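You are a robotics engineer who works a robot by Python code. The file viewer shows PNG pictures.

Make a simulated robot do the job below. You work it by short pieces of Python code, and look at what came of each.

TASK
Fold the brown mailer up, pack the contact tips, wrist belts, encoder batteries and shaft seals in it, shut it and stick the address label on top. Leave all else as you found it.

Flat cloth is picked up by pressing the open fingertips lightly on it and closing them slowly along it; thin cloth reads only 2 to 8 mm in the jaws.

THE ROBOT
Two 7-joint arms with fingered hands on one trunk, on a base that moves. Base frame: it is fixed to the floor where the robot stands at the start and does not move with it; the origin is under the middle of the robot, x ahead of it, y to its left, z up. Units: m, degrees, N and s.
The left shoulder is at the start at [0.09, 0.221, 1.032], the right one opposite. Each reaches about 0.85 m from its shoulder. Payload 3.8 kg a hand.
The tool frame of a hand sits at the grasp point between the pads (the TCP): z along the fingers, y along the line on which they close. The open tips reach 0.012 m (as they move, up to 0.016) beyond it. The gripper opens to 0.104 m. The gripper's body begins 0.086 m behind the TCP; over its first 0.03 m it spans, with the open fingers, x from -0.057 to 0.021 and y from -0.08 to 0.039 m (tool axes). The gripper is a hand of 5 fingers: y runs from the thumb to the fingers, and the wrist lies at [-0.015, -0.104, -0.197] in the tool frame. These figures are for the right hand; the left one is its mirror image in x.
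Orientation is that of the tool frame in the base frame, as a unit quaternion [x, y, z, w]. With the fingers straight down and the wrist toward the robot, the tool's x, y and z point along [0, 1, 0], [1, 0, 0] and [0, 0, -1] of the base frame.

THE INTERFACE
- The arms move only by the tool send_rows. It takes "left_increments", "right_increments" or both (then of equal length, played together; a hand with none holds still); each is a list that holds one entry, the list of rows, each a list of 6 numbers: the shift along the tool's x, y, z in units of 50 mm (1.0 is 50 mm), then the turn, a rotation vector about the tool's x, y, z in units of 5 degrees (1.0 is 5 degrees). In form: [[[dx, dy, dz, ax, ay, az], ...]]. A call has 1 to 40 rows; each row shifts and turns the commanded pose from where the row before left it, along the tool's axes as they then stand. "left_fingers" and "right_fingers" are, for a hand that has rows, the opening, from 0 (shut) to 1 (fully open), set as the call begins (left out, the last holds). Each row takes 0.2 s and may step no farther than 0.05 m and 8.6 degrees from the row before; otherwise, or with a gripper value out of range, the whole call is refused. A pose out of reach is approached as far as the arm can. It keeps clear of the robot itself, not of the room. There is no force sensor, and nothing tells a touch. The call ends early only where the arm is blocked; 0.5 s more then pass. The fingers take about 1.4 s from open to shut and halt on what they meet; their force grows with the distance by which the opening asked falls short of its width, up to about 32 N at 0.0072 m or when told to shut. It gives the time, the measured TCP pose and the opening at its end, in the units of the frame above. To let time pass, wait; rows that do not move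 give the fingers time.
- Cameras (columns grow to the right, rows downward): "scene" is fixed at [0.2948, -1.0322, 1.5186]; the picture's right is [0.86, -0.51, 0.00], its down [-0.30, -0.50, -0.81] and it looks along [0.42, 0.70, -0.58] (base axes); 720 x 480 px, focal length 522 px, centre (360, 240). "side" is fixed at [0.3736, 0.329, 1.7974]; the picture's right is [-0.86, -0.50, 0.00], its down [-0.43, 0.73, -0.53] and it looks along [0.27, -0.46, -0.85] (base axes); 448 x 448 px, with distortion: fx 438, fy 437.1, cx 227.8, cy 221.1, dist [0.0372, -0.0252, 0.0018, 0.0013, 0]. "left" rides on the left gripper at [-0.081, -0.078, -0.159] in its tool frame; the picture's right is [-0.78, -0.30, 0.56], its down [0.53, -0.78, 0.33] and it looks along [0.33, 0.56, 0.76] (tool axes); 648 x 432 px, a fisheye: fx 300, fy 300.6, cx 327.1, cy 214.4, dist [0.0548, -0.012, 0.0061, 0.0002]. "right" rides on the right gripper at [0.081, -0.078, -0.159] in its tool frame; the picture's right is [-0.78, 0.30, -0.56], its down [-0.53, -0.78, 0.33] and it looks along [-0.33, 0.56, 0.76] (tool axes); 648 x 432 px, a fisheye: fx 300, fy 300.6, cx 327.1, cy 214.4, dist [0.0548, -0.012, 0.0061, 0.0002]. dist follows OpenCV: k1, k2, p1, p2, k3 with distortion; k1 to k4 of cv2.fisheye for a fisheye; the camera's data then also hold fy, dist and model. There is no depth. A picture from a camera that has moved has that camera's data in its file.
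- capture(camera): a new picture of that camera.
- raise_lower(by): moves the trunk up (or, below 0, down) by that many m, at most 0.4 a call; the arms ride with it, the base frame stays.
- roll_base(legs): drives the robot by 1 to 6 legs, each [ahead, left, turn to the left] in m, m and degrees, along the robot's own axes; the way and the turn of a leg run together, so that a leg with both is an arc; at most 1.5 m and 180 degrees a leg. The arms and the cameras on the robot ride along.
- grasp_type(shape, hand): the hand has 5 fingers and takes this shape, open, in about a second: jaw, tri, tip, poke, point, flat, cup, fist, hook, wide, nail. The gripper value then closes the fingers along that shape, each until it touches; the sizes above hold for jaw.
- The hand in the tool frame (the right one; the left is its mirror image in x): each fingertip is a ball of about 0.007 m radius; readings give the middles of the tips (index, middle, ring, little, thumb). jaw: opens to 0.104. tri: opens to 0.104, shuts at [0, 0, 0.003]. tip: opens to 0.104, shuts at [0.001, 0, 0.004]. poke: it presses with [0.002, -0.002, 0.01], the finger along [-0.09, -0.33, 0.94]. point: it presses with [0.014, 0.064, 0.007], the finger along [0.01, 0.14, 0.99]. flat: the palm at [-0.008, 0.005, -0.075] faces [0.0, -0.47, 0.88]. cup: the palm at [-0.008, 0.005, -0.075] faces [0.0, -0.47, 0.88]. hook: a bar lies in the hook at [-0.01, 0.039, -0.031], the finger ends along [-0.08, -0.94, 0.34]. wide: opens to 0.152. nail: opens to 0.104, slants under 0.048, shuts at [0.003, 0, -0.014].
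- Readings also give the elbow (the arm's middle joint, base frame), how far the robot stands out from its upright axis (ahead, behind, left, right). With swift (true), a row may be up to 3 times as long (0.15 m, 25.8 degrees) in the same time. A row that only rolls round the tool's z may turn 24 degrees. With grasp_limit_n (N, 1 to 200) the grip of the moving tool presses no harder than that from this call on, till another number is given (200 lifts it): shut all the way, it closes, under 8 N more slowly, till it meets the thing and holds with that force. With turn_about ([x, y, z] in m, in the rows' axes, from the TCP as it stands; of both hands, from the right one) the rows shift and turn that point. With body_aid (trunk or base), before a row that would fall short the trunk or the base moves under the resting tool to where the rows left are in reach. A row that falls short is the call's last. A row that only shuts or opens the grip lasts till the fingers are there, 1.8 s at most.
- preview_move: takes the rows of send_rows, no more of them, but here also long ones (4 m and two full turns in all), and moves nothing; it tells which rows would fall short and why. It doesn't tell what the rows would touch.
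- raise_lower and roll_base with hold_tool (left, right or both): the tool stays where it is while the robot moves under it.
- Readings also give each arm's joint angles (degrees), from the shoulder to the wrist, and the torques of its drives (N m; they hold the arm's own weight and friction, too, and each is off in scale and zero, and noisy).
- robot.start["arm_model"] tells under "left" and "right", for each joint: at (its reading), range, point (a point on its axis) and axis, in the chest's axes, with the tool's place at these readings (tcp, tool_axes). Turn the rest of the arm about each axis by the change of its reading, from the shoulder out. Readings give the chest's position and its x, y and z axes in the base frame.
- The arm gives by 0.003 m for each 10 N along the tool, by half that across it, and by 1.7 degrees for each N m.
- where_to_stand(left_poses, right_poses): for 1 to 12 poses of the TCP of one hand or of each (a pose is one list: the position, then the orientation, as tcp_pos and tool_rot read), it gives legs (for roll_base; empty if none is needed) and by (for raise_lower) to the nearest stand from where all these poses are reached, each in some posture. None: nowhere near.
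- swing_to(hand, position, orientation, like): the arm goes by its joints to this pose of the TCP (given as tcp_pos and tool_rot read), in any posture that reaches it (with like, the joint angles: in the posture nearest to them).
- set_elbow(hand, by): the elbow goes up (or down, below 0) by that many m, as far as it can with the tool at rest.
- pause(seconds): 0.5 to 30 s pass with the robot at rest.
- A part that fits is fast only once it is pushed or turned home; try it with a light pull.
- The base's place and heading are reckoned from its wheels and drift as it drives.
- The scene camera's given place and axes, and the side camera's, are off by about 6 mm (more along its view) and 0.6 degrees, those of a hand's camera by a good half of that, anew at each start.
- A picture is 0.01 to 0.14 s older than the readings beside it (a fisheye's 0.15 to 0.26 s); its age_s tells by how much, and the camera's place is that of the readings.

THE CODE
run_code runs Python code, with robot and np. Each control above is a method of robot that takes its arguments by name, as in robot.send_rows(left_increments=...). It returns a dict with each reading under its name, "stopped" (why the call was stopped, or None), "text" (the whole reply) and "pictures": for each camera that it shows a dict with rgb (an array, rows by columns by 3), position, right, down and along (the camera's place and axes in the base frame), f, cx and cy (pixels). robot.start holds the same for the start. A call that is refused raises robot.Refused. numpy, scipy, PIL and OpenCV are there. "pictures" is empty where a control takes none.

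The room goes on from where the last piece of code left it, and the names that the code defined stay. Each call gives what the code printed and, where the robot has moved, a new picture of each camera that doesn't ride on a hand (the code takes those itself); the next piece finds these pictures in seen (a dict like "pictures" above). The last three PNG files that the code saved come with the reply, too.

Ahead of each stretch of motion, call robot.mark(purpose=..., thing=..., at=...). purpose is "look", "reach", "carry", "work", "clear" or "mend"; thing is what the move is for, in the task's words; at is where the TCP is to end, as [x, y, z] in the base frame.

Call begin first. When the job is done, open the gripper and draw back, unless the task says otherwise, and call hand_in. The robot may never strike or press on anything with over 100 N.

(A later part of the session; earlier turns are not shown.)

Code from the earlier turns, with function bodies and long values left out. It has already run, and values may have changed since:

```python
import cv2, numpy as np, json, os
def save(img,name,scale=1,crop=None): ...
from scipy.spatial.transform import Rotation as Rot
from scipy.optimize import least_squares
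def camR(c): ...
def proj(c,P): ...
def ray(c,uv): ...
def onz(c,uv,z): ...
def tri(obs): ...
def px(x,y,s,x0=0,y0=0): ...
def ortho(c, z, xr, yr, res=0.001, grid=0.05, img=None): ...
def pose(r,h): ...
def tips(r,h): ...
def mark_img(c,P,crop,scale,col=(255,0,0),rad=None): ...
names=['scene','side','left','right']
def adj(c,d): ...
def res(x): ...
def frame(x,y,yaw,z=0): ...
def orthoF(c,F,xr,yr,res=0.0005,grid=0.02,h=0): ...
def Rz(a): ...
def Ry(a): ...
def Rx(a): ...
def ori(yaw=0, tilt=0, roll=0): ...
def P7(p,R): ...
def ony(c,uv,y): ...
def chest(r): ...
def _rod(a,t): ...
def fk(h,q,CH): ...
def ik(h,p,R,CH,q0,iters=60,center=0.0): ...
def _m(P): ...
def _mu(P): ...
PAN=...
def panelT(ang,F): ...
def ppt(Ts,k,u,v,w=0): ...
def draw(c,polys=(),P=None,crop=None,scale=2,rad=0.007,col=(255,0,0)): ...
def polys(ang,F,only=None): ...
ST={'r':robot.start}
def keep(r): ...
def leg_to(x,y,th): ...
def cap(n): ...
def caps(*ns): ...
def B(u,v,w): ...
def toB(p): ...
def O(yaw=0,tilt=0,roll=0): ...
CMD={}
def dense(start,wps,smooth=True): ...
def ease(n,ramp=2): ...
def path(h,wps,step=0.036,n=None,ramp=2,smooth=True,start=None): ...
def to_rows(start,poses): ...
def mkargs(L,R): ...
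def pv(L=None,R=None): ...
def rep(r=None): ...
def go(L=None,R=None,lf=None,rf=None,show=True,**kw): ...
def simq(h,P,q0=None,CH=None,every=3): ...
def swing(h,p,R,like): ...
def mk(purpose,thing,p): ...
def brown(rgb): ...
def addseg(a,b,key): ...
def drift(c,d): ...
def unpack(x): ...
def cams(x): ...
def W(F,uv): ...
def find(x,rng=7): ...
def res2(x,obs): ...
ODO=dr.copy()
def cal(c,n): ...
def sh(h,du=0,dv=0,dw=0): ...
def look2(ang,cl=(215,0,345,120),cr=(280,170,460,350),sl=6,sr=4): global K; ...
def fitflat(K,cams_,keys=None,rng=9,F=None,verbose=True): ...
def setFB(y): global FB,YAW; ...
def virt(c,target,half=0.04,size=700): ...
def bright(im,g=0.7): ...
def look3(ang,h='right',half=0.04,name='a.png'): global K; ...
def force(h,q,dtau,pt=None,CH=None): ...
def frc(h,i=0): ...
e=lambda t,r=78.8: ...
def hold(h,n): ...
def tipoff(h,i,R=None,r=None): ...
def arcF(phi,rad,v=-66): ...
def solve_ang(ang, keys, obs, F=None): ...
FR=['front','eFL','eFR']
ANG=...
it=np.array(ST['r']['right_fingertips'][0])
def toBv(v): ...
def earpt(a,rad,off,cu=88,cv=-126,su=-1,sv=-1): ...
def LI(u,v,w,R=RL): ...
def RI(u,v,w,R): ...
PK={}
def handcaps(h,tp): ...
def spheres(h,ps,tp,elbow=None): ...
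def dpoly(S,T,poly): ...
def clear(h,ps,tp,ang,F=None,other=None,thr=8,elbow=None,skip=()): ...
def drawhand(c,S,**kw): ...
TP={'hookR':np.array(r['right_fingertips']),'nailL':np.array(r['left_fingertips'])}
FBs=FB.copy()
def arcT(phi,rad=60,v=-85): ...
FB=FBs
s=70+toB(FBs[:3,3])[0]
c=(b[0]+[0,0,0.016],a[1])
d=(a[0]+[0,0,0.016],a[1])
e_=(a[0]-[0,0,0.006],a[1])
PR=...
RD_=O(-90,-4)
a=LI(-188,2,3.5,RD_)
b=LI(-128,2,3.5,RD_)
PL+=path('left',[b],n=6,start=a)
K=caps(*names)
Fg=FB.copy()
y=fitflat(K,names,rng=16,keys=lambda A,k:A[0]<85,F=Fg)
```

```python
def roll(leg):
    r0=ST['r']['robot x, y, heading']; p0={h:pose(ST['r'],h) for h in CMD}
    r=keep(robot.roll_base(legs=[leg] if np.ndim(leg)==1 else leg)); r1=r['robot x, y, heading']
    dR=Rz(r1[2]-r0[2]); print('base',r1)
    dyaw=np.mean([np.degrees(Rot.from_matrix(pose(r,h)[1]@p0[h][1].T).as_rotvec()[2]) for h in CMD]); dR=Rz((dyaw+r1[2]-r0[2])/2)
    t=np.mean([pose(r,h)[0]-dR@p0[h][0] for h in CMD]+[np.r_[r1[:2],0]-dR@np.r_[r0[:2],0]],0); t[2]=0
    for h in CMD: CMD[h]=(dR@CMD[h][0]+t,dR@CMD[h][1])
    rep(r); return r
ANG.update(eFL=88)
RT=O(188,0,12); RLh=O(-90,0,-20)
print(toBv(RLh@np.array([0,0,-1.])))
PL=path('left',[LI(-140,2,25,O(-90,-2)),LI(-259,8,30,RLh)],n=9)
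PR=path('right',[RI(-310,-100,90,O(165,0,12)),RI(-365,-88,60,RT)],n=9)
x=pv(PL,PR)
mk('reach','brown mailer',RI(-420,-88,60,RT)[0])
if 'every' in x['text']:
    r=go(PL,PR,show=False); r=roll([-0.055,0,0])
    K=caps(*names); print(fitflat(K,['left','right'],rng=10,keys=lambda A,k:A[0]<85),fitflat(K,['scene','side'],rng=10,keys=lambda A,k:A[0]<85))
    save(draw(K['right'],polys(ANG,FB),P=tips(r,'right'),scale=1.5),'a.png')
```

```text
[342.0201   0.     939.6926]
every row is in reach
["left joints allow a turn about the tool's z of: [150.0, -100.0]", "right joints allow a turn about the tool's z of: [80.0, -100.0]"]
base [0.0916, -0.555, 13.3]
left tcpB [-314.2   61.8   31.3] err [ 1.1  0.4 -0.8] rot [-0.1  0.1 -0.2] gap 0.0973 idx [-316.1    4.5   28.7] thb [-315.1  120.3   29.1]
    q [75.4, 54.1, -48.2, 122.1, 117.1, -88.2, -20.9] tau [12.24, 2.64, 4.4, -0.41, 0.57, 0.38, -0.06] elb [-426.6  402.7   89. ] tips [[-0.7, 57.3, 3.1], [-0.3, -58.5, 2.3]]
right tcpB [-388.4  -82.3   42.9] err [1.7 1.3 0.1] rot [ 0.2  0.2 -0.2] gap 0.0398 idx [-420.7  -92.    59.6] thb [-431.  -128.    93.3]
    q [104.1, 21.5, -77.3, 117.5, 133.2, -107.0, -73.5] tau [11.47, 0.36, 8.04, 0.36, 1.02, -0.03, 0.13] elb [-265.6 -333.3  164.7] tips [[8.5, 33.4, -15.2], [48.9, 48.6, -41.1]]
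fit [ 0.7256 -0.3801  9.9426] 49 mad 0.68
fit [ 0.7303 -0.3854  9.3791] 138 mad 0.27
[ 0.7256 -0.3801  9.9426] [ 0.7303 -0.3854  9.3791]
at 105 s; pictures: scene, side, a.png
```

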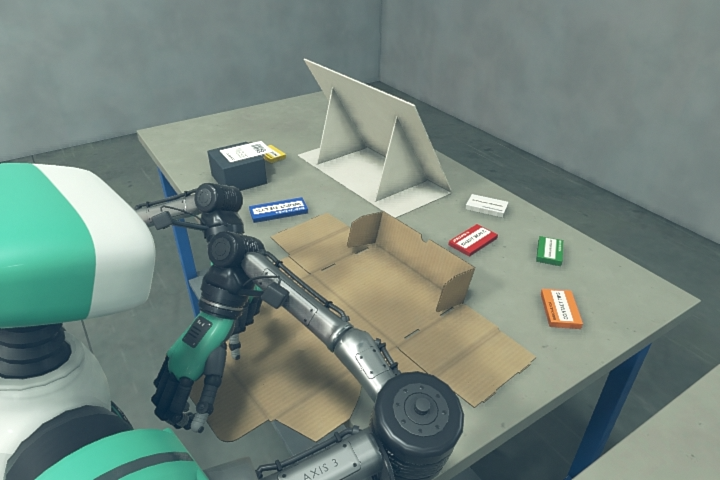

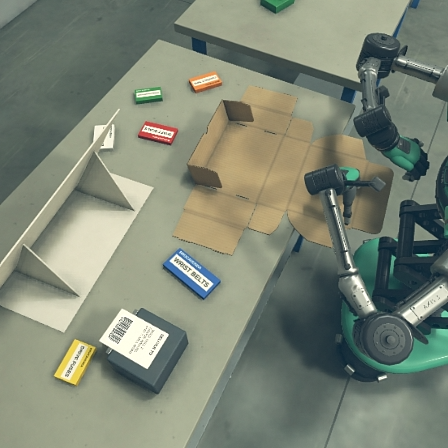

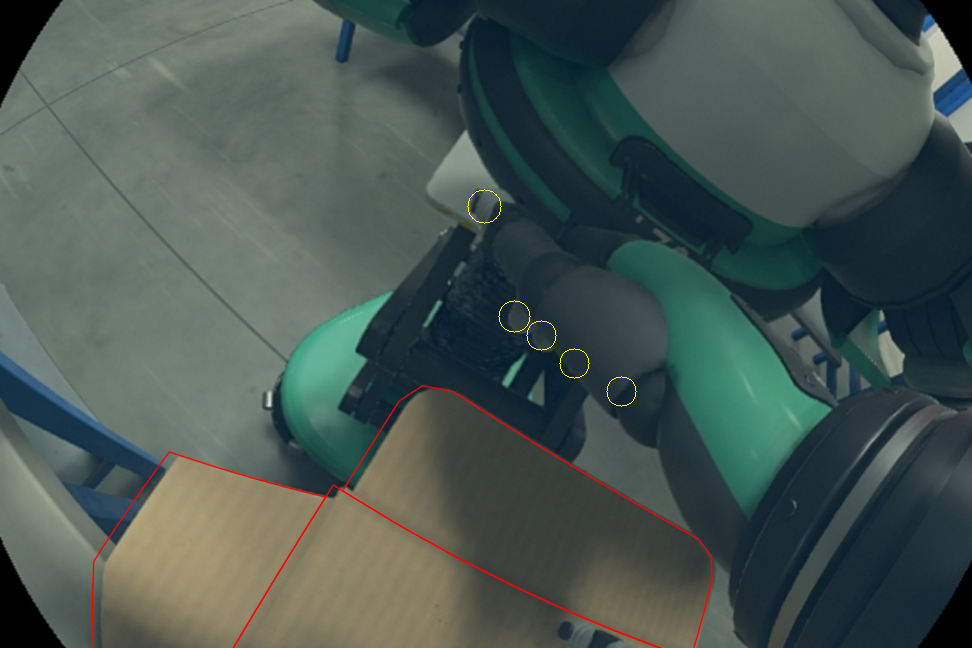

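```python
def arcT(phi,rad=58,v=-88,cu=-329.5): return RI(cu-rad*np.cos(np.radians(phi)),v,rad*np.sin(np.radians(phi)),RT)
Lh=LI(-314,10,6.5,RLh)
PR=path('right',[RI(-421,-88,5,RT),RI(-416,-88,-18,RT),RI(-392,-88,-18,RT)],n=7)
PR+=path('right',[arcT(p,cu=-329.5+np.interp(p,[40,84],[0,3])) for p in (0,20,40,60,73,84)],n=8,start=PR[-1])
PL=path('left',[Lh],n=5)
for ps in PR[3::2]: print(clear('right',ps,TP['hookR'],ANG,other=(Lh,TP['nailL']),skip=['tuck']),end='|')
print(clear('left',Lh,TP['nailL'],dict(ANG,tuck=92)))
x=pv(PL,PR); mk('work','brown mailer',PR[-1][0])
if 'every' in x['text']:
    r=go(PL,PR+[PR[-1]]*2); K=caps(*names); ANG['tuck']=90
    save(np.hstack([draw(K['scene'],polys(ANG,FB),crop=(150,230,400,460),scale=3),draw(K['side'],polys(ANG,FB),crop=(270,110,420,248),scale=5)]),'a.png')
    save(draw(K['right'],polys(ANG,FB),P=tips(r,'right'),scale=1.5),'b.png')
```

```text
HAND:wl-palm24|HAND:wl-idxP13|HAND:wl-palm15|HAND:wl-palm28||HAND:litD-idxP34|lid:idxD-1,thb3 wL:thb-1
every row is in reach
["left joints allow a turn about the tool's z of: [110.0, -140.0]", "right joints allow a turn about the tool's z of: [270.0, -80.0]"]
left tcpB [-309.8   68.5    9.6] err [3.4 0.5 1. ] rot [-0.3 -0.2  0.3] gap 0.0908 idx [-310.5    8.7    7.9] thb [-312.   128.     8.4]
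    q [72.5, 55.8, -48.7, 121.9, 115.4, -86.7, -24.2] tau [9.51, 3.32, 2.73, 1.72, 0.51, -0.61, -0.17] elb [-436.9  406.7   85.3] tips [[-0.3, 59.8, 2.2], [-1.4, -59.5, 1.5]]
right tcpB [-300.1  -78.5   38. ] err [ 0.5  0.5 -2.5] rot [-0.1 -0.2  0.1] gap 0.0398 idx [-332.5  -88.3   54.5] thb [-342.8 -124.2   88.3]
    q [113.7, 20.8, -87.9, 100.8, 133.0, -110.5, -92.1] tau [14.21, 1.25, 9.42, -1.24, 0.64, -0.34, 0.15] elb [-267.2 -329.9  207.4] tips [[8.5, 33.4, -15.2], [48.9, 48.6, -41.1]]
at 112 s; pictures: scene, side, a.png, b.png
```

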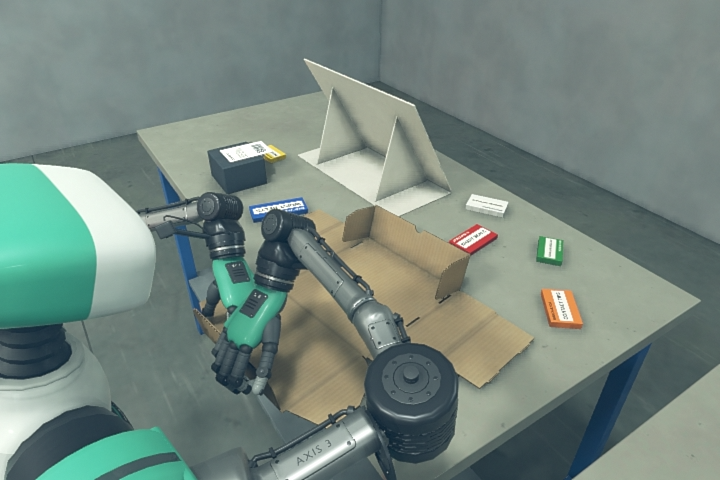

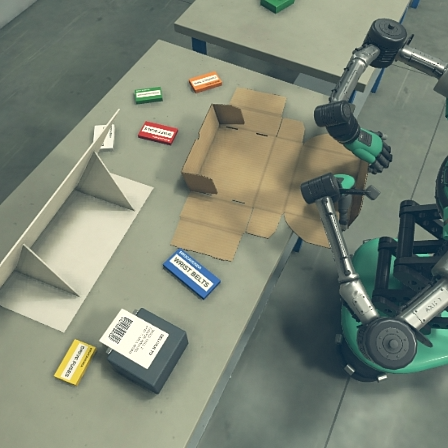

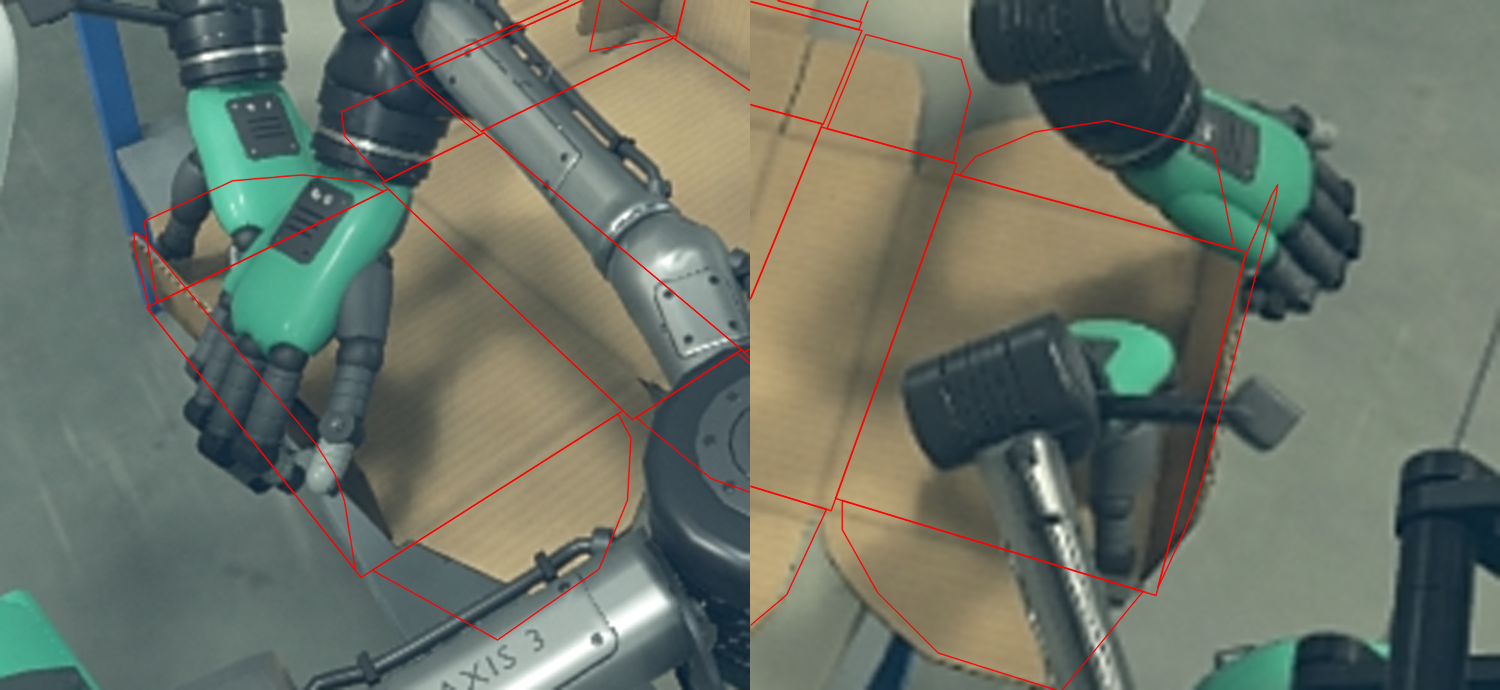

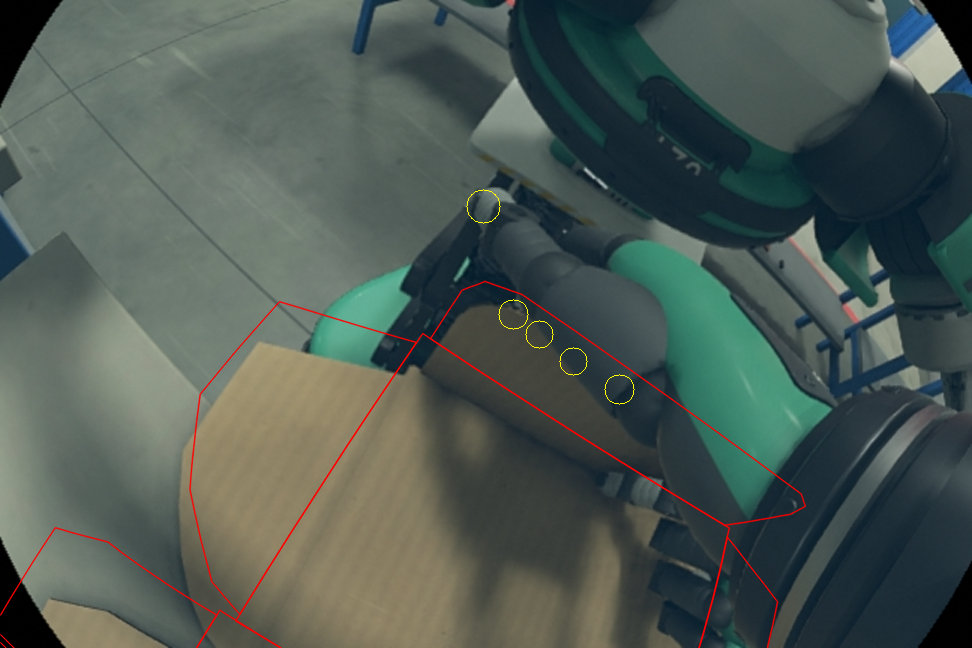

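```python
def fit_pts(obs,ang,keys=(),F=None,pose_=True):
    F=FB if F is None else F
    y0=np.r_[F[0,3],F[1,3],np.degrees(np.arctan2(F[1,0],F[0,0])),[ang.get(k,0) for k in keys]]
    def f(y):
        a=dict(ang); a.update(zip(keys,y[3:])); Ts=panelT(a,frame(*y[:3],0.862))
        return np.r_[np.concatenate([proj(c,ppt(Ts,k,u,v))[0]-np.array(uv) for c,k,u,v,uv in obs]),(y[:3]-y0[:3])*(np.array([1,1,.01]) if pose_ else np.array([1e5,1e5,1e3]))]
    o=least_squares(f,y0,x_scale=np.r_[.001,.001,.3,np.ones(len(keys))]); print(o.x.round(4),o.fun[:-3].round(1)); return o.x[:3],dict(zip(keys,o.x[3:]))
y,_=fit_pts([(K['side'],'iL',80,292,(170,246)),(K['side'],'iL',-80,292,(234,262)),(K['side'],'iR',80,-292,(240,85)),(K['side'],'iR',-80,-292,(286,96)),(K['scene'],'iR',80,-292,(535,337)),(K['scene'],'iR',-80,-292,(479,388))],ANG)
setFB(fitflat(K,['scene','side'],rng=8,keys=lambda A,k:A[0]<85,F=frame(*y,0.862))); rep()
print('blue',toB(PK['blue']).round().tolist(),'orange',toB(PK['orange'][3]),'stand',toB([0.888,-0.183,0.86]))
ANG['tuck']=85
save(np.hstack([draw(K['side'],polys(ANG,FB),crop=(150,70,420,280),scale=3),draw(K['right'],polys(ANG,FB),crop=(100,110,550,425),scale=2)]),'a.png')
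```

```text
[ 0.7379 -0.3626 13.4186] [ 0.2 -0.7 -0.4  0.  -4.3  2.6  0.2  1.8 -0.5  1.3  0.4  2. ]
fit [ 0.7399 -0.3626 13.1614] 91 mad 0.51
left tcpB [-319.4   68.2    9.6] err [3.4 0.3 1. ] rot [-0.3 -0.2  0.3] gap 0.0908 idx [-324.1    8.6    7.9] thb [-317.7  127.7    8.4]
    q [72.5, 55.8, -48.7, 121.9, 115.4, -86.7, -24.2] tau [9.51, 3.32, 2.73, 1.72, 0.51, -0.61, -0.17] elb [-423.9  414.1   85.3] tips [[-0.3, 59.8, 2.2], [-1.4, -59.5, 1.5]]
right tcpB [-319.4  -79.1   38. ] err [ 0.6  0.5 -2.5] rot [-0.1 -0.2  0.1] gap 0.0398 idx [-352.3  -86.7   54.5] thb [-365.  -121.9   88.3]
    q [113.7, 20.8, -87.9, 100.8, 133.0, -110.5, -92.1] tau [14.21, 1.25, 9.42, -1.24, 0.64, -0.34, 0.15] elb [-303.2 -332.1  207.4] tips [[8.5, 33.4, -15.2], [48.9, 48.6, -41.1]]
blue [[74.0, 348.0, 8.0], [48.0, 299.0, 14.0], [-69.0, 351.0, 16.0], [-45.0, 401.0, 12.0]] orange [ 122.7 -292.    13.5] stand [185.1 141.1  -2. ]
at 112 s; pictures: a.png
```

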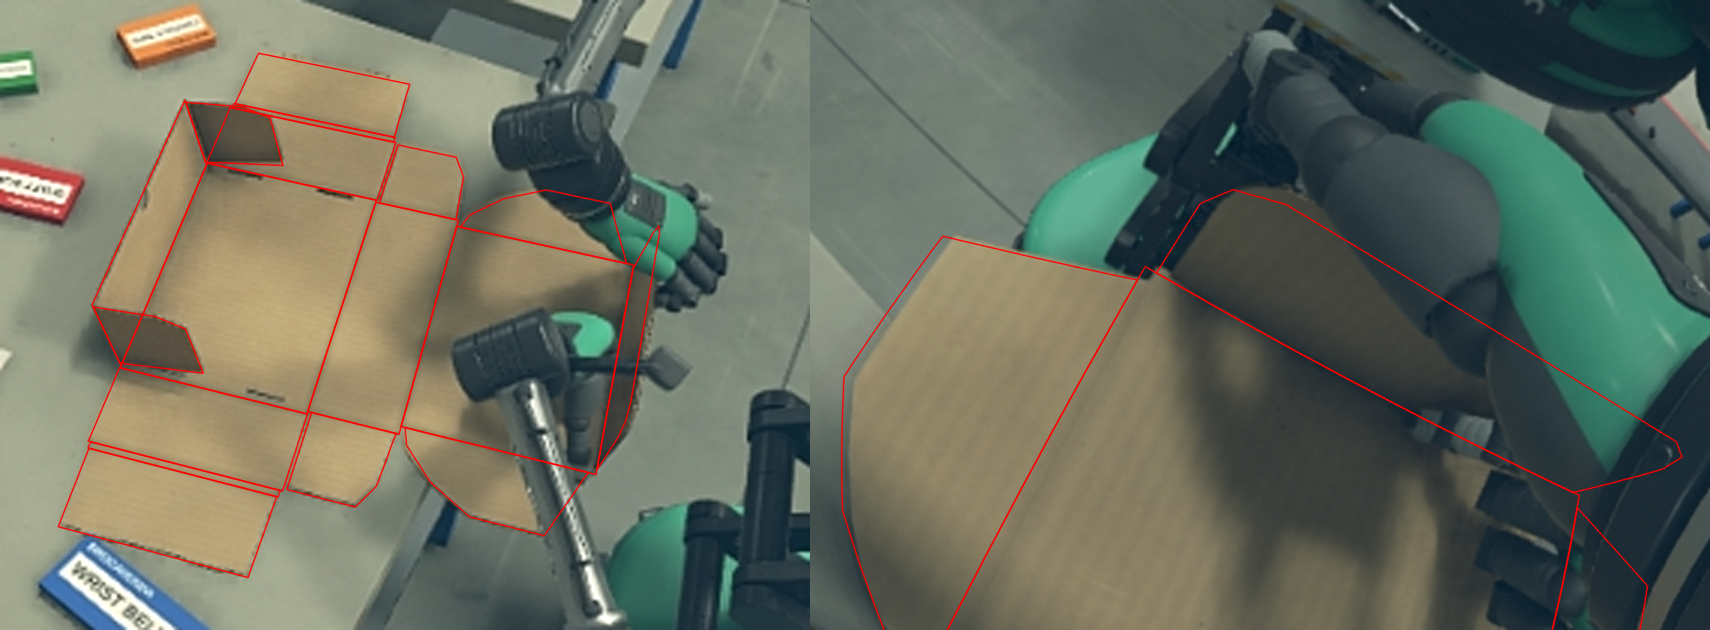

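```python
p,R=CMD['right']; pi_=p+R@it
R2=Rz(-12)@R; a=(pi_-R2@it,R2); print(toB(a[0]+TP['hookR']@R2.T).round())
print(clear('right',a,TP['hookR'],ANG,other=(pose(ST['r'],'left'),TP['nailL']),skip=['tuck']))
mk('work','brown mailer',a[0])
r=go(None,path('right',[a],n=3)+[a]*2); K=caps(*names)
setFB(fitflat(K,['scene','side'],rng=10,keys=lambda A,k:A[0]<85)); print(toB(tips(r,'right')).round())
ANG['tuck']=90
save(np.hstack([draw(K['side'],polys(ANG,FB),crop=(150,70,420,280),scale=3),draw(K['right'],polys(ANG,FB),crop=(100,110,550,425),scale=2)]),'a.png')
```

```text
[[-353.  -87.   57.]
 [-354.  -69.   50.]
 [-345.  -52.   50.]
 [-333.  -32.   61.]
 [-373. -119.   91.]]
HAND:litD-idxP30
["right joints allow a turn about the tool's z of: [270.0, -90.0]"]
left tcpB [-319.5   67.7    9.5] err [ 3.4 -0.2  0.9] rot [-0.  -0.2  0.6] gap 0.0857 idx [-323.2   14.3    7.1] thb [-317.   123.     8.8]
    q [72.6, 55.8, -48.8, 122.0, 115.1, -86.6, -23.7] tau [9.12, 3.66, 2.78, 0.89, 0.82, -1.04, -0.36] elb [-423.9  414.1   85.3] tips [[0.0, 53.5, 2.5], [-0.3, -55.4, 0.8]]
right tcpB [-319.5  -84.5   40.9] err [-0.3  2.   0.4] rot [0.1 0.2 0.4] gap 0.0398 idx [-353.2  -85.3   57.6] thb [-372.6 -117.3   91.4]
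    q [113.9, 25.5, -88.2, 102.1, 135.0, -105.5, -85.1] tau [13.38, 2.2, 8.76, -1.39, 0.36, -0.5, 0.2] elb [-311.6 -357.4  208.3] tips [[8.5, 33.4, -15.2], [48.9, 48.6, -41.1]]
fit [ 0.7383 -0.3629 12.7377] 118 mad 0.37
[[-351.  -88.   58.]
 [-352.  -70.   49.]
 [-344.  -52.   51.]
 [-333.  -34.   62.]
 [-370. -120.   91.]]
at 114 s; pictures: scene, side, a.png
```

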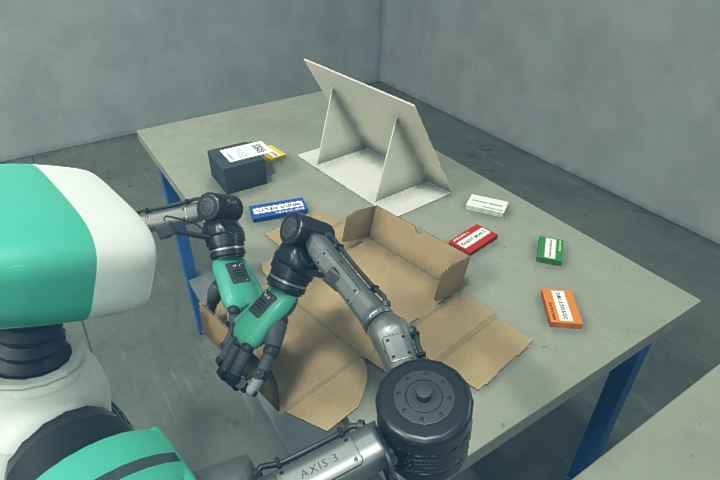

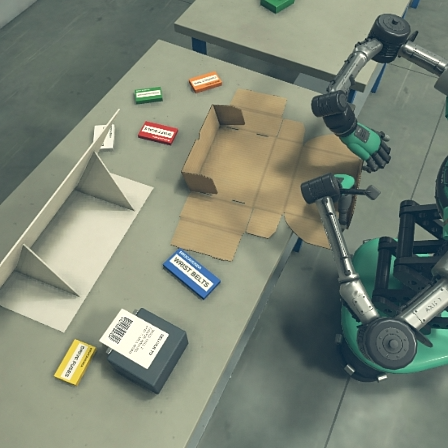

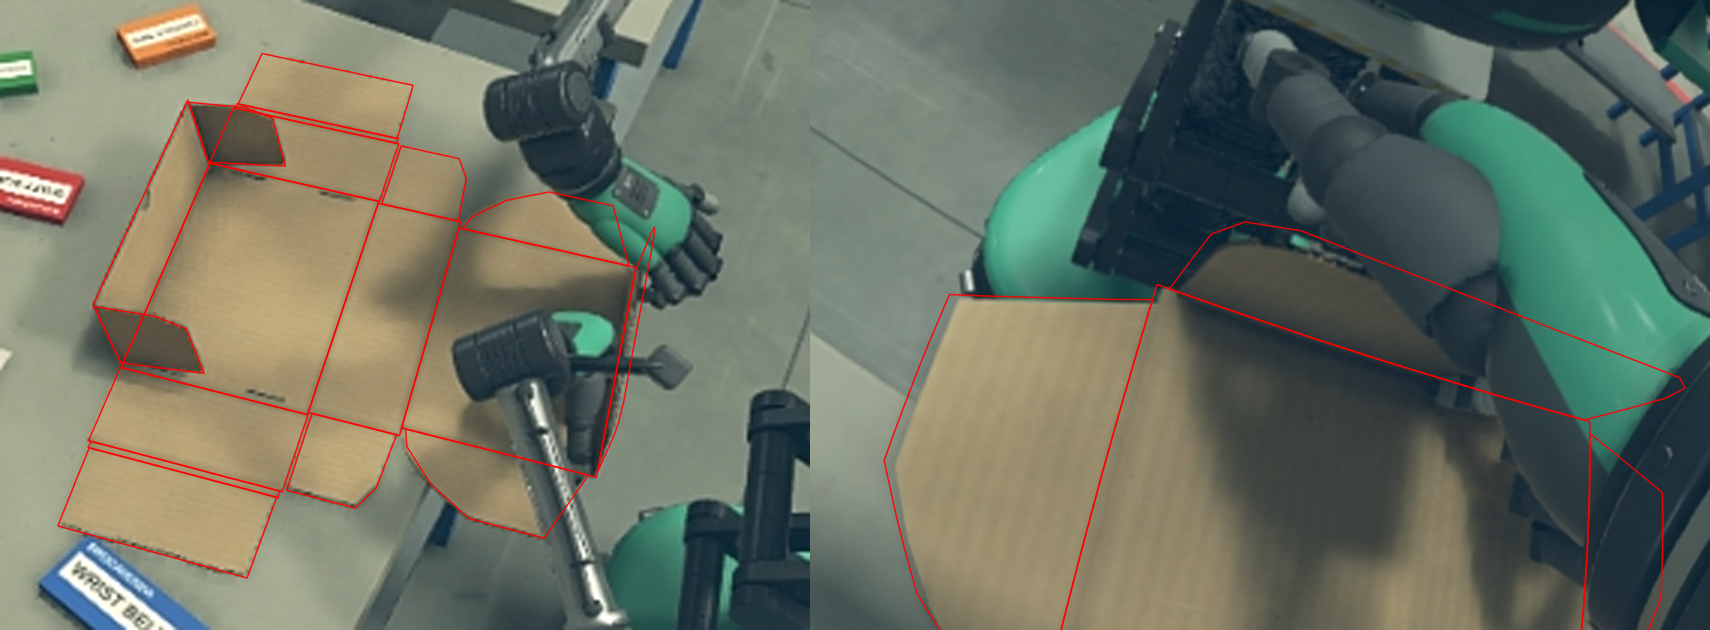

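```python
R2=CMD['right'][1]
PR=path('right',[RI(-385,-90,50,R2),RI(-402,-110,75,O(165,0,10)),(B(-375,-220,110),O(130,0,4)),(B(-375,-345,70),O(90))],n=14)
PL=hold('left',3)+path('left',[LI(-300,12,50,O(-92,0,-15)),(B(-200,45,120),O(-105,5,-5)),(B(-90,15,130),O(-120,12))],n=11)
x=pv(PL,PR); mk('reach','brown mailer',B(-267,-300,70))
if 'every' in x['text']:
    r=go(PL,PR,show=False)
    r=keep(robot.grasp_type(shape='flat',hand='right')); r=keep(robot.grasp_type(shape='jaw',hand='left'))
    r=roll([0.113,0.047,0])
    TP['flatR']=np.array(r['right_fingertips']); TP['jawL']=np.array(r['left_fingertips']); print(TP['flatR']*1000)
    K=caps(*names); y1=fitflat(K,['left','right'],rng=12,keys=lambda A,k:A[0]<85); y2=fitflat(K,['scene','side'],rng=10,keys=lambda A,k:A[0]<85)
    ANG['tuck']=62
    save(np.hstack([draw(K['left'],polys(ANG,FB),scale=1.4),draw(K['right'],polys(ANG,FB),P=tips(r,'right'),scale=1.4)]),'a.png')
```

```text
every row is in reach
["left joints allow a turn about the tool's z of: [10.0, -220.0]", "right joints allow a turn about the tool's z of: [30.0, -60.0]"]
base [0.1903, -0.48, 13.5]
left tcpB [ 23.7  62.3 128.7] err [ 0.9 -3.5 -1.3] rot [ 0.2  0.2 -0.2] gap 0.103 idx [ -8.2  18.4 135.3] thb [ 53.  111.6 114.7]
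    q [104.5, 12.3, -49.4, 43.8, 110.7, -111.6, -74.8] tau [19.76, 0.74, 2.84, 1.95, 0.67, 0.16, -0.01] elb [-180.9  271.6  175.5] tips [[-5.6, 54.2, 4.7], [0.7, -59.0, 1.9]]
right tcpB [-262.1 -295.5   69. ] err [-0.5 -0.8 -1. ] rot [-0.1  0.2 -0.3] gap 0.0 idx [-273.7 -199.4   92.4] thb [-302.5 -238.7  116.4]
    q [118.6, 111.5, -80.0, 132.9, 135.1, -91.4, -60.2] tau [2.1, -1.44, 7.12, -0.42, 0.91, 0.4, 0.16] elb [-543.8 -495.4  155.5] tips [[12.0, 96.0, -23.5], [40.8, 56.5, -47.3]]
[[ 12.   96.  -23.5]
 [-10.1 106.5 -19.9]
 [-33.8  97.6 -23.1]
 [-55.6  76.1 -36.9]
 [ 40.8  56.5 -47.3]]
fit [ 0.7356 -0.355  12.5633] 61 mad 0.64
fit [ 0.7354 -0.3614 12.5707] 105 mad 0.48
at 123 s; pictures: scene, side, a.png
```

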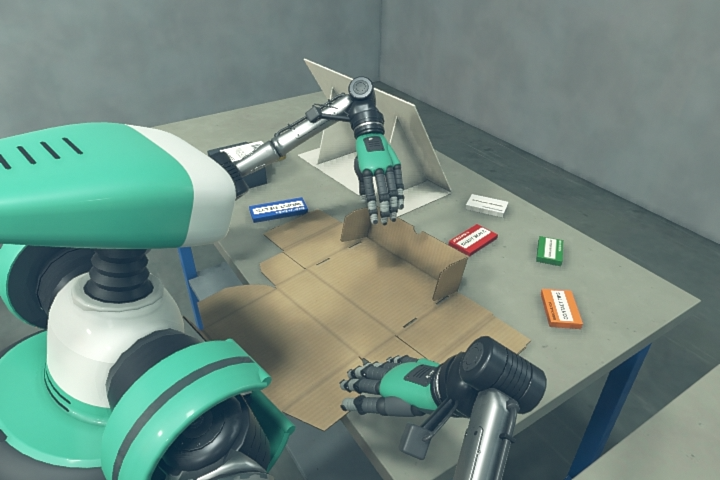

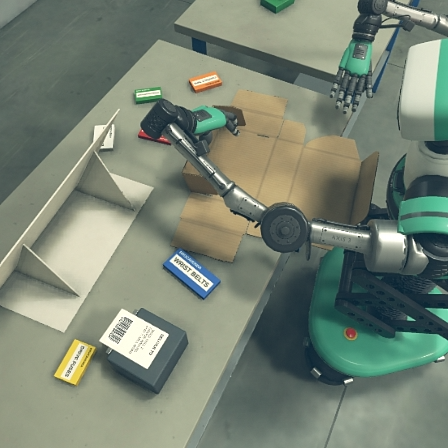

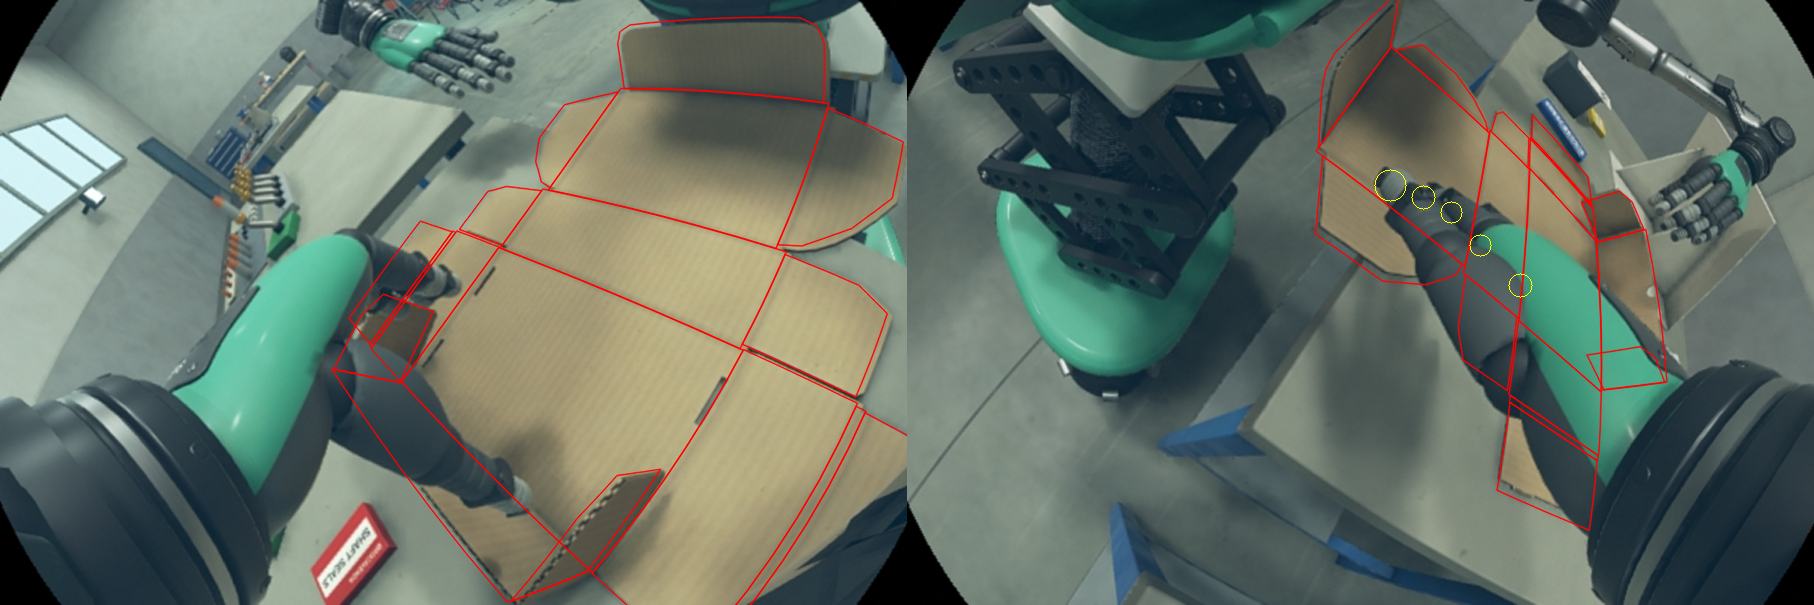

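```python
ODO=ODO+np.r_[y2[:2]-y1[:2],np.radians(y2[2]-y1[2])*0]; setFB(y1); print(ODO)
def jawtips(h,o):
    A=np.array([[6,59,3],[-11,59,4],[-28,60,0],[-43,57,-19],[0,-60,2.]]); Z=np.array([[6,7,4],[-11,7,4],[-27,8,0],[-42,10,-12],[0,-8,3.]])
    t=(Z+(A-Z)*o)/1000; t[:,2]+=0.004*4*o*(1-o)
    if h=='left': t[:,0]*=-1
    return t
def FT(i,u,v,w,R,tp=None):
    tp=TP['flatR'] if tp is None else tp; return (B(u,v,w)-R@tp[i],R)
def backpt(lam,rho,off):
    a=np.radians(lam); return (-84.5-rho*np.cos(a)-off*np.sin(a), rho*np.sin(a)-off*np.cos(a))
def touch_angle(h,ps,tp,ang,key,panels,lo,hi,step=1):
    S,Nn=spheres(h,ps,tp); best=None
    for a in np.arange(hi,lo,-step):
        Ts=panelT(dict(ang,**{key:a}),FB)
        for k in panels:
            d=dpoly(S,Ts[k],PAN[k][3])
            if d.min()<0: return a,k,Nn[d.argmin()]
    return None
Lh=(B(28,52,6),O(-120,6)); tl=jawtips('left',0.02)
for b_ in (0,120,128,135): print(b_,clear('left',Lh,tl,dict(ANG,back=b_),thr=14))
def wA(lam,rho,v,off,R,i=2): u,w=backpt(lam,rho,off); return FT(i,u,v,w,R)
RA=O(78,10,-15)
WP=[FT(2,-278,-212,20,RA),FT(2,-278,-204,-17,RA),FT(2,-278,-176,-17,RA),wA(10,192,-175,14,RA),wA(25,190,-175,13,O(76,8,-12)),wA(45,188,-175,11,O(73,4,-8)),wA(65,185,-174,10,O(68,0,-4)),wA(85,175,-170,9,O(60,-6,0)),
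    wA(95,130,-135,9,O(50,-12,0)),wA(97,85,-100,9,O(42,-15,0)),wA(104,68,-92,9,O(38,-15,0)),wA(116,65,-90,9,O(38,-15,0)),wA(128,64,-90,9,O(38,-15,0))]
q=ST['r']['right_joint angles']; CH=chest(ST['r']); prev=CMD['right']
for ps in WP:
    for s_ in path('right',[ps],start=prev): q,ep,er,pts=ik('right',*s_,CH,q,center=0.03)
    prev=ps; t=touch_angle('right',ps,TP['flatR'],ANG,'back',['back','lid','wR','eBR','tuck'],-3,140)
    print(q.round(),'%.1f'%(ep*1000),toB(pts[3]).round(),t,clear('right',ps,TP['flatR'],dict(ANG,back=t[0]+1 if t else 0),other=(Lh,tl),elbow=pts[3]))
PR=path('right',WP,step=0.03); PL=path('left',[(B(28,52,40),O(-120,6)),Lh]); print(len(PR)); pv(PL,PR[:40]);
```

```text
[ 0.0021 -0.0042 -0.0014]
0 base:idxD-5,midD-5,rngD-1,litD11,thb-6 table:thb-4
120 base:idxD-5,midD-5,rngD-1,litD11,thb-6 wL:cam-20,cama-8 tuck:wl5,wr-5 table:thb-4
128 base:idxD-5,midD-5,rngD-1,litD11,thb-6 lid:idxP11,palm5,wl-1,wr0 wL:wl-3,wr-2,cam6,cama-8 tuck:wl-12,wr-12 table:thb-4
135 base:idxD-5,midD-5,rngD-1,litD11,thb-6 lid:idxP-4,palm-10,midP7,thbB7,wl-28,wr-10,cama9 wL:palm6,wl-31,wr-12,cama-9 tuck:wl-22,wr-7 table:thb-4
[106. 146. -96. 143. 135. -72. -98.] 20.1 [-688. -413.  168.] None 
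[ 110.  146. -108.  143.  127.  -69. -100.] 19.6 [-687. -412.  145.] None table:litD-7
[ 121.  146. -115.  143.  121.  -74.  -93.] 33.2 [-678. -411.   98.] (np.int64(0), 'wR', np.str_('rngD')) wR:midP7,midD4,rngD1,litD7 table:litD-7
[ 133.  146. -111.  143.  123.  -85.  -82.] 38.8 [-660. -412.   58.] (np.int64(11), 'wR', np.str_('rngD')) wR:rngD3,litD6
[ 169.  146. -115.  143.  119. -108.  -53.] 40.0 [-556. -409.  -39.] (np.int64(25), 'wR', np.str_('rngD')) wR:rngP7,rngD1,litD6
[131. 119. -80. 143. 135. -84. -43.] 17.1 [-569. -493.  124.] (np.int64(45), 'wR', np.str_('rngD')) wR:rngP7,rngD2,litD7
[124. 104. -68. 137. 132. -84. -26.] 0.0 [-506. -513.  166.] (np.int64(64), 'wR', np.str_('rngD')) wR:rngP7,rngD0,litD7
[118.  86. -62. 127. 123. -90.  -9.] 0.0 [-417. -511.  191.] (np.int64(85), 'wR', np.str_('rngD')) wR:rngD3,litD2
[116.  74. -64. 130. 111. -90.  11.] 0.0 [-360. -495.  198.] (np.int64(96), 'wR', np.str_('litD')) wR:rngD4,litD1
[115.  66. -70. 135. 102. -88.  30.] 0.0 [-321. -477.  199.] (np.int64(97), 'lid', np.str_('rngD')) back:rngD2 lid:rngD1,litD6 wR:litD2
[114.  64. -72. 136.  97. -87.  37.] 0.0 [-308. -469.  198.] (np.int64(104), 'back', np.str_('rngD')) back:midD7,rngD1,litD7 lid:rngD7,litD6 wR:litD6
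[114.  62. -74. 134.  95. -86.  36.] 0.0 [-303. -466.  196.] (np.int64(116), 'back', np.str_('rngD')) back:midD6,rngD1
[113.  62. -75. 132.  94. -85.  35.] 0.0 [-300. -464.  194.] (np.int64(128), 'back', np.str_('rngD')) back:midD4,rngD1
24
right hand would fall short: row 3, 4, 5, 6, 7 (row 3: joint 4 at its end (1 is at the shoulder); short by 0.009 m and 1.0 degrees; another posture of the arm reaches the last pose; with body_aid the robot looks for a place from which the rows are in reach)
left fingertips at the last pose, as now bent (base frame): [[0.731, -0.351, 0.869], [0.746, -0.361, 0.869], [0.762, -0.365, 0.873], [0.778, -0.366, 0.891], [0.771, -0.245, 0.859]]
right fingertips at the last pose, as now bent (base frame): [[0.669, -0.427, 0.917], [0.691, -0.435, 0.911], [0.705, -0.455, 0.917], [0.71, -0.483, 0.934], [0.626, -0.433, 0.95]]
at 123 s; pictures: scene, side
```

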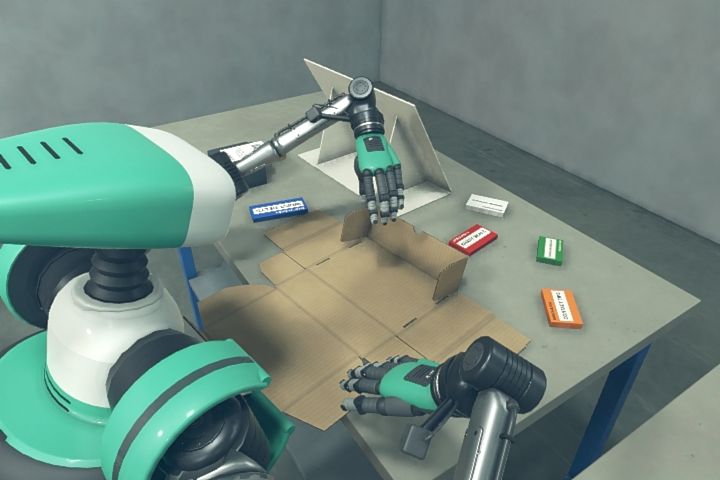

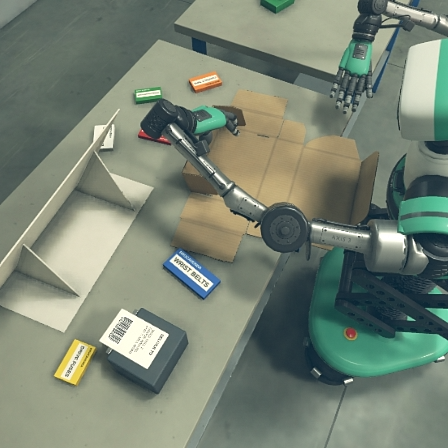

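```python
def mind(S,ang,panels,Ts=None):
    Ts=Ts or panelT(ang,FB); return min(dpoly(S,Ts[k],PAN[k][3]).min() for k in panels)
TsL=[panelT(dict(ANG,back=b_),FB) for b_ in (95,105,115,121,126)]
res_=[]; rng=np.random.default_rng(0); qL=ST['r']['left_joint angles']
for n in range(2500):
    u,v,yaw,tilt,rl=rng.uniform([15,40,-125,0,-30],[60,105,-80,35,15])
    R=O(yaw,tilt,rl); low=(tl@R.T)[:,2].min(); ps=(B(u,v,7)-[0,0,low],R); S,Nn=spheres('left',ps,tl); S[Nn=='wr',3]=0.043
    d1=mind(S,None,['front','eFL'],TsL[0])
    if d1<3: continue
    d2=min(mind(S,None,['back','lid','wL','tuck','eBL'],T_) for T_ in TsL)
    res_.append((min(d1+6,d2),d1,d2,u,v,yaw,tilt,rl))
res_.sort(reverse=True)
for x_ in res_[:10]:
    u,v,yaw,tilt,rl=x_[3:]; R=O(yaw,tilt,rl); ps=(B(u,v,7)-[0,0,(tl@R.T)[:,2].min()],R); q,ep,er,pts=ik('left',*ps,CH,qL,center=0.03); print(np.round(x_),q.round(),round(ep*1000))
for yaw,tilt,rl,u in [(92,10,0,-289),(100,10,0,-289),(100,0,0,-289),(105,5,-8,-289),(100,10,8,-292)]:
    R=O(yaw,tilt,rl); out=[]
    for v in (-204,-175):
        ps=FT(2,u,v,-18,R); q,ep,er,pts=ik('right',*ps,CH,ST['r']['right_joint angles'],center=0.03); out.append((q.round().tolist(),round(ep*1000),clear('right',ps,TP['flatR'],ANG,elbow=pts[3])))
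    print(yaw,tilt,rl,out)
```

```text
[   3.    4.    3.   39.   41. -119.   20.   10.] [ 88.  18. -48.  53. 112. -98. -90.] 0
[   2.    6.    2.   34.   51. -124.   14.   10.] [  90.   19.  -52.   55.  110. -100.  -91.] 0
[   2.    6.    2.   27.   53. -124.   14.    7.] [  90.   19.  -52.   54.  111. -102.  -89.] 0
[  -3.    8.   -3.   48.   47. -120.   12.   14.] [ 88.  21. -50.  60. 107. -94. -89.] 0
[  -3.    6.   -3.   47.   59. -122.   13.    1.] [  97.   11.  -55.   36.  108. -107.  -91.] 0
[  -4.    5.   -4.   34.   43. -125.   15.  -12.] [ 106.    2.  -84.   18.  133. -111.  -93.] 7
[  -4.    7.   -4.   25.   57. -121.   13.    2.] [  91.   18.  -53.   53.  110. -103.  -83.] 0
[  -5.   10.   -5.   35.   54. -124.   12.    5.] [  93.   16.  -54.   50.  109. -103.  -89.] 0
[  -6.    7.   -6.   29.   63. -123.    9.    3.] [  93.   18.  -55.   53.  108. -103.  -85.] 0
[  -6.   11.   -6.   28.   41. -119.   16.   10.] [ 87.  21. -50.  61. 110. -96. -85.] 0
92 10 0 [([108.0, 130.0, -102.0, 139.0, 129.0, -79.0, -88.0], 0, 'table:litD-13'), ([107.0, 128.0, -102.0, 143.0, 128.0, -75.0, -85.0], 3, 'wR:midD5,rngD-1,litD4')]
100 10 0 [([108.0, 122.0, -101.0, 135.0, 130.0, -82.0, -91.0], 0, 'table:litD-13'), ([108.0, 120.0, -101.0, 139.0, 129.0, -78.0, -88.0], 0, 'wR:midD5,rngD-1,litD1 table:litD-13')]
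100 0 0 [([108.0, 122.0, -94.0, 141.0, 124.0, -84.0, -83.0], 0, 'table:litD-9'), ([107.0, 119.0, -93.0, 143.0, 125.0, -80.0, -79.0], 5, 'wR:midD4,rngD-4,litD-3 table:litD2')]
105 5 -8 [([110.0, 123.0, -100.0, 138.0, 126.0, -81.0, -97.0], 0, 'table:litD-8'), ([109.0, 121.0, -100.0, 142.0, 125.0, -77.0, -93.0], 0, 'wR:midD7,rngD-2,litD-4')]
100 10 8 [([106.0, 118.0, -99.0, 134.0, 131.0, -86.0, -85.0], 0, 'table:litD-16'), ([106.0, 116.0, -100.0, 138.0, 131.0, -81.0, -81.0], 0, 'wR:midD5,rngD-1,litD4 table:litD-9')]
at 123 s; pictures: none, as the robot has not moved
```

```python
E2=np.array([onz(K['right'],px(*uv,1.4),0.86) for uv in [(1243-907,430),(1358-907,262)]]); print(E2,toB(E2))
def tabled(S):
    dx=(0.499-0.0484*S[:,1]-S[:,0]); dz=S[:,2]-0.86
    d=np.where((dx<0)&(dz<0),np.maximum(dx,dz),np.hypot(np.maximum(dx,0),np.maximum(dz,0))); return (d-S[:,3]).min()*1000
Ts0=panelT(ANG,FB); out=[]; qR=ST['r']['right_joint angles']
for n in range(3000):
    u,v,yaw,tilt,rl=rng.uniform([-295,-176,60,0,-25],[-270,-160,100,28,5]); R=O(yaw,tilt,rl)
    wr=toB(FT(2,u,v,-20,R)[0]+R@np.array([-.015,-.104,-.197]))
    if np.linalg.norm(wr-toB(fk('right',qR,CH)[2][1]))<240: continue
    for w in range(-12,-45,-3):
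        ps=FT(2,u,v,w,R); S,Nn=spheres('right',ps,TP['flatR'])
        if mind(S,None,['wR','lid','tuck'],Ts0)>3: break
    dt=min(tabled(S),tabled(spheres('right',(ps[0]-FB[:3,1]*0.03,R),TP['flatR'])[0]))
    out.append((dt,u,v,w,yaw,tilt,rl))
out.sort(reverse=True)
for x_ in out[:60:5]:
    dt,u,v,w,yaw,tilt,rl=x_; q,ep,er,pts=ik('right',*FT(2,u,v,w,O(yaw,tilt,rl)),CH,qR,center=0.03); print(np.round(x_),q.round(),round(ep*1000),toB(pts[3]).round())
```

```text
[[ 0.5334 -0.7466  0.86  ]
 [ 0.526  -0.6007  0.86  ]] [[-282.6 -338.2   -2. ]
 [-258.  -194.2   -2. ]]
[  11. -295. -169.  -21.   81.   25.  -22.] [ 110.  146. -124.  143.  132.  -63. -121.] 5 [-689. -409.  139.]
[   8. -292. -170.  -21.   75.   26.   -4.] [ 110.  146. -123.  143.  131.  -67. -101.] 7 [-689. -410.  139.]
[   7. -291. -167.  -21.   79.   27.  -18.] [ 112.  146. -125.  143.  131.  -64. -116.] 3 [-688. -409.  130.]
[   7. -294. -169.  -21.   82.   26.    2.] [ 107.  137. -118.  142.  134.  -69.  -96.] 0 [-657. -444.  153.]
[   6. -291. -167.  -21.   80.   25.  -13.] [ 107.  142. -121.  143.  133.  -63. -112.] 5 [-678. -424.  150.]
[   6. -295. -161.  -30.   90.   15.   -3.] [ 105.  130. -110.  143.  129.  -68.  -94.] 6 [-627. -467.  162.]
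[   6. -291. -168.  -21.   78.   26.   -1.] [ 105.  140. -119.  143.  134.  -65. -100.] 3 [-670. -432.  159.]
[   6. -291. -170.  -21.   77.   24.    3.] [ 104.  140. -117.  143.  135.  -66.  -95.] 6 [-668. -434.  164.]
[   5. -294. -168.  -24.   87.   19.    3.] [ 106.  132. -111.  143.  131.  -71.  -89.] 0 [-638. -459.  160.]
[   5. -293. -163.  -27.   89.   16.   -6.] [ 106.  132. -111.  143.  129.  -68.  -97.] 6 [-636. -461.  160.]
[   4. -295. -170.  -27.   96.   14.  -11.] [ 109.  130. -110.  143.  127.  -70. -102.] 0 [-629. -465.  151.]
[   4. -292. -168.  -27.   93.   18.  -18.] [ 110.  135. -116.  143.  128.  -67. -110.] 0 [-648. -450.  143.]
at 123 s; pictures: none, as the robot has not moved
```

```python
def lift(by,**kw):
    p0={h:pose(ST['r'],h) for h in CMD}; r=keep(robot.raise_lower(by=by,**kw))
    for h in CMD:
        p,R=pose(r,h); d=p-p0[h][0]; print(h,'moved',(d*1000).round(1))
        if not kw: CMD[h]=(CMD[h][0]+[0,0,by],CMD[h][1])
    print(r['chest position'],r['chest axes'][0],r['trunk travel left (down, up)']); rep(r); return r
mk('reach','brown mailer',CMD['right'][0]+[0,0,0.1])
r=lift(0.1); CH=chest(r)
qR=r['right_joint angles']; qL=r['left_joint angles']
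for u,v,w,yaw,tilt,rl in [(-292,-170,-21,78,22,-10),(-290,-170,-22,75,20,-12),(-286,-170,-22,70,20,-15)]:
    ps=FT(2,u,v,w,O(yaw,tilt,rl)); q,ep,er,pts=ik('right',*ps,CH,qR,center=0.03); S,Nn=spheres('right',ps,TP['flatR'])
    print(q.round(),round(ep*1000),toB(pts[3]).round(),tabled(S).round(),mind(S,None,['wR','lid','tuck'],Ts0).round())
RLh=O(-124,14,10); Lh=(B(34,51,7)-[0,0,(tl@RLh.T)[:,2].min()],RLh); print(ik('left',*Lh,CH,qL,center=0.03)[:3],toB(Lh[0]+tl@RLh.T))
```

```text
left moved [ -9.7  -3.2 125.5]
right moved [ 0.2  0.  98.3]
[0.2012, -0.4774, 1.1513] [0.963, 0.2286, -0.1426] [-0.223, 0.233]
left tcpB [ 14.3  53.1 254.2] err [-9.2 -4.5 24.2] rot [ 0.2 -2.4 -0.1] gap 0.103 idx [-17.7   9.  259.4] thb [ 43.9 102.5 241.5]
    q [105.1, 1.8, -46.8, 18.5, 101.1, -115.0, -88.8] tau [19.97, 1.03, 0.61, 2.68, 0.73, 0.05, -0.04] elb [-222.7  208.7  336.6] tips [[-5.6, 54.2, 4.7], [0.7, -59.0, 1.9]]
right tcpB [-260.1 -304.6  167.3] err [-0.3 -0.8 -2.7] rot [ 0.   0.3 -0.1] gap 0.0 idx [-272.2 -208.7  190.9] thb [-300.8 -248.3  214.9]
    q [77.7, 107.2, -57.5, 127.2, 136.8, -82.0, -67.2] tau [3.77, 4.51, 7.75, -0.35, 0.98, 0.27, 0.15] elb [-553.5 -509.4  319.4] tips [[12.0, 96.0, -23.5], [40.8, 56.5, -47.3]]
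[  86.  113. -129.  130.  147.  -37. -130.] 0 [-599. -502.  286.] 13.0 4.0
[  87.  117. -131.  133.  143.  -32. -127.] 0 [-618. -495.  286.] 12.0 4.0
[  91.  122. -138.  136.  140.  -28. -128.] 0 [-644. -483.  278.] 11.0 4.0
(array([  83.2432,    2.1296,  -49.4339,   15.3528,   97.4687,  -99.9661, -117.5302]), np.float64(0.003745244706591644), np.float64(0.4228516299252697)) [[24.5 46.8  9.1]
 [38.4 37.4 12. ]
 [50.8 29.  18.8]
 [61.9 22.8 33.5]
 [39.2 57.1  7. ]]
at 125 s; pictures: scene, side
```

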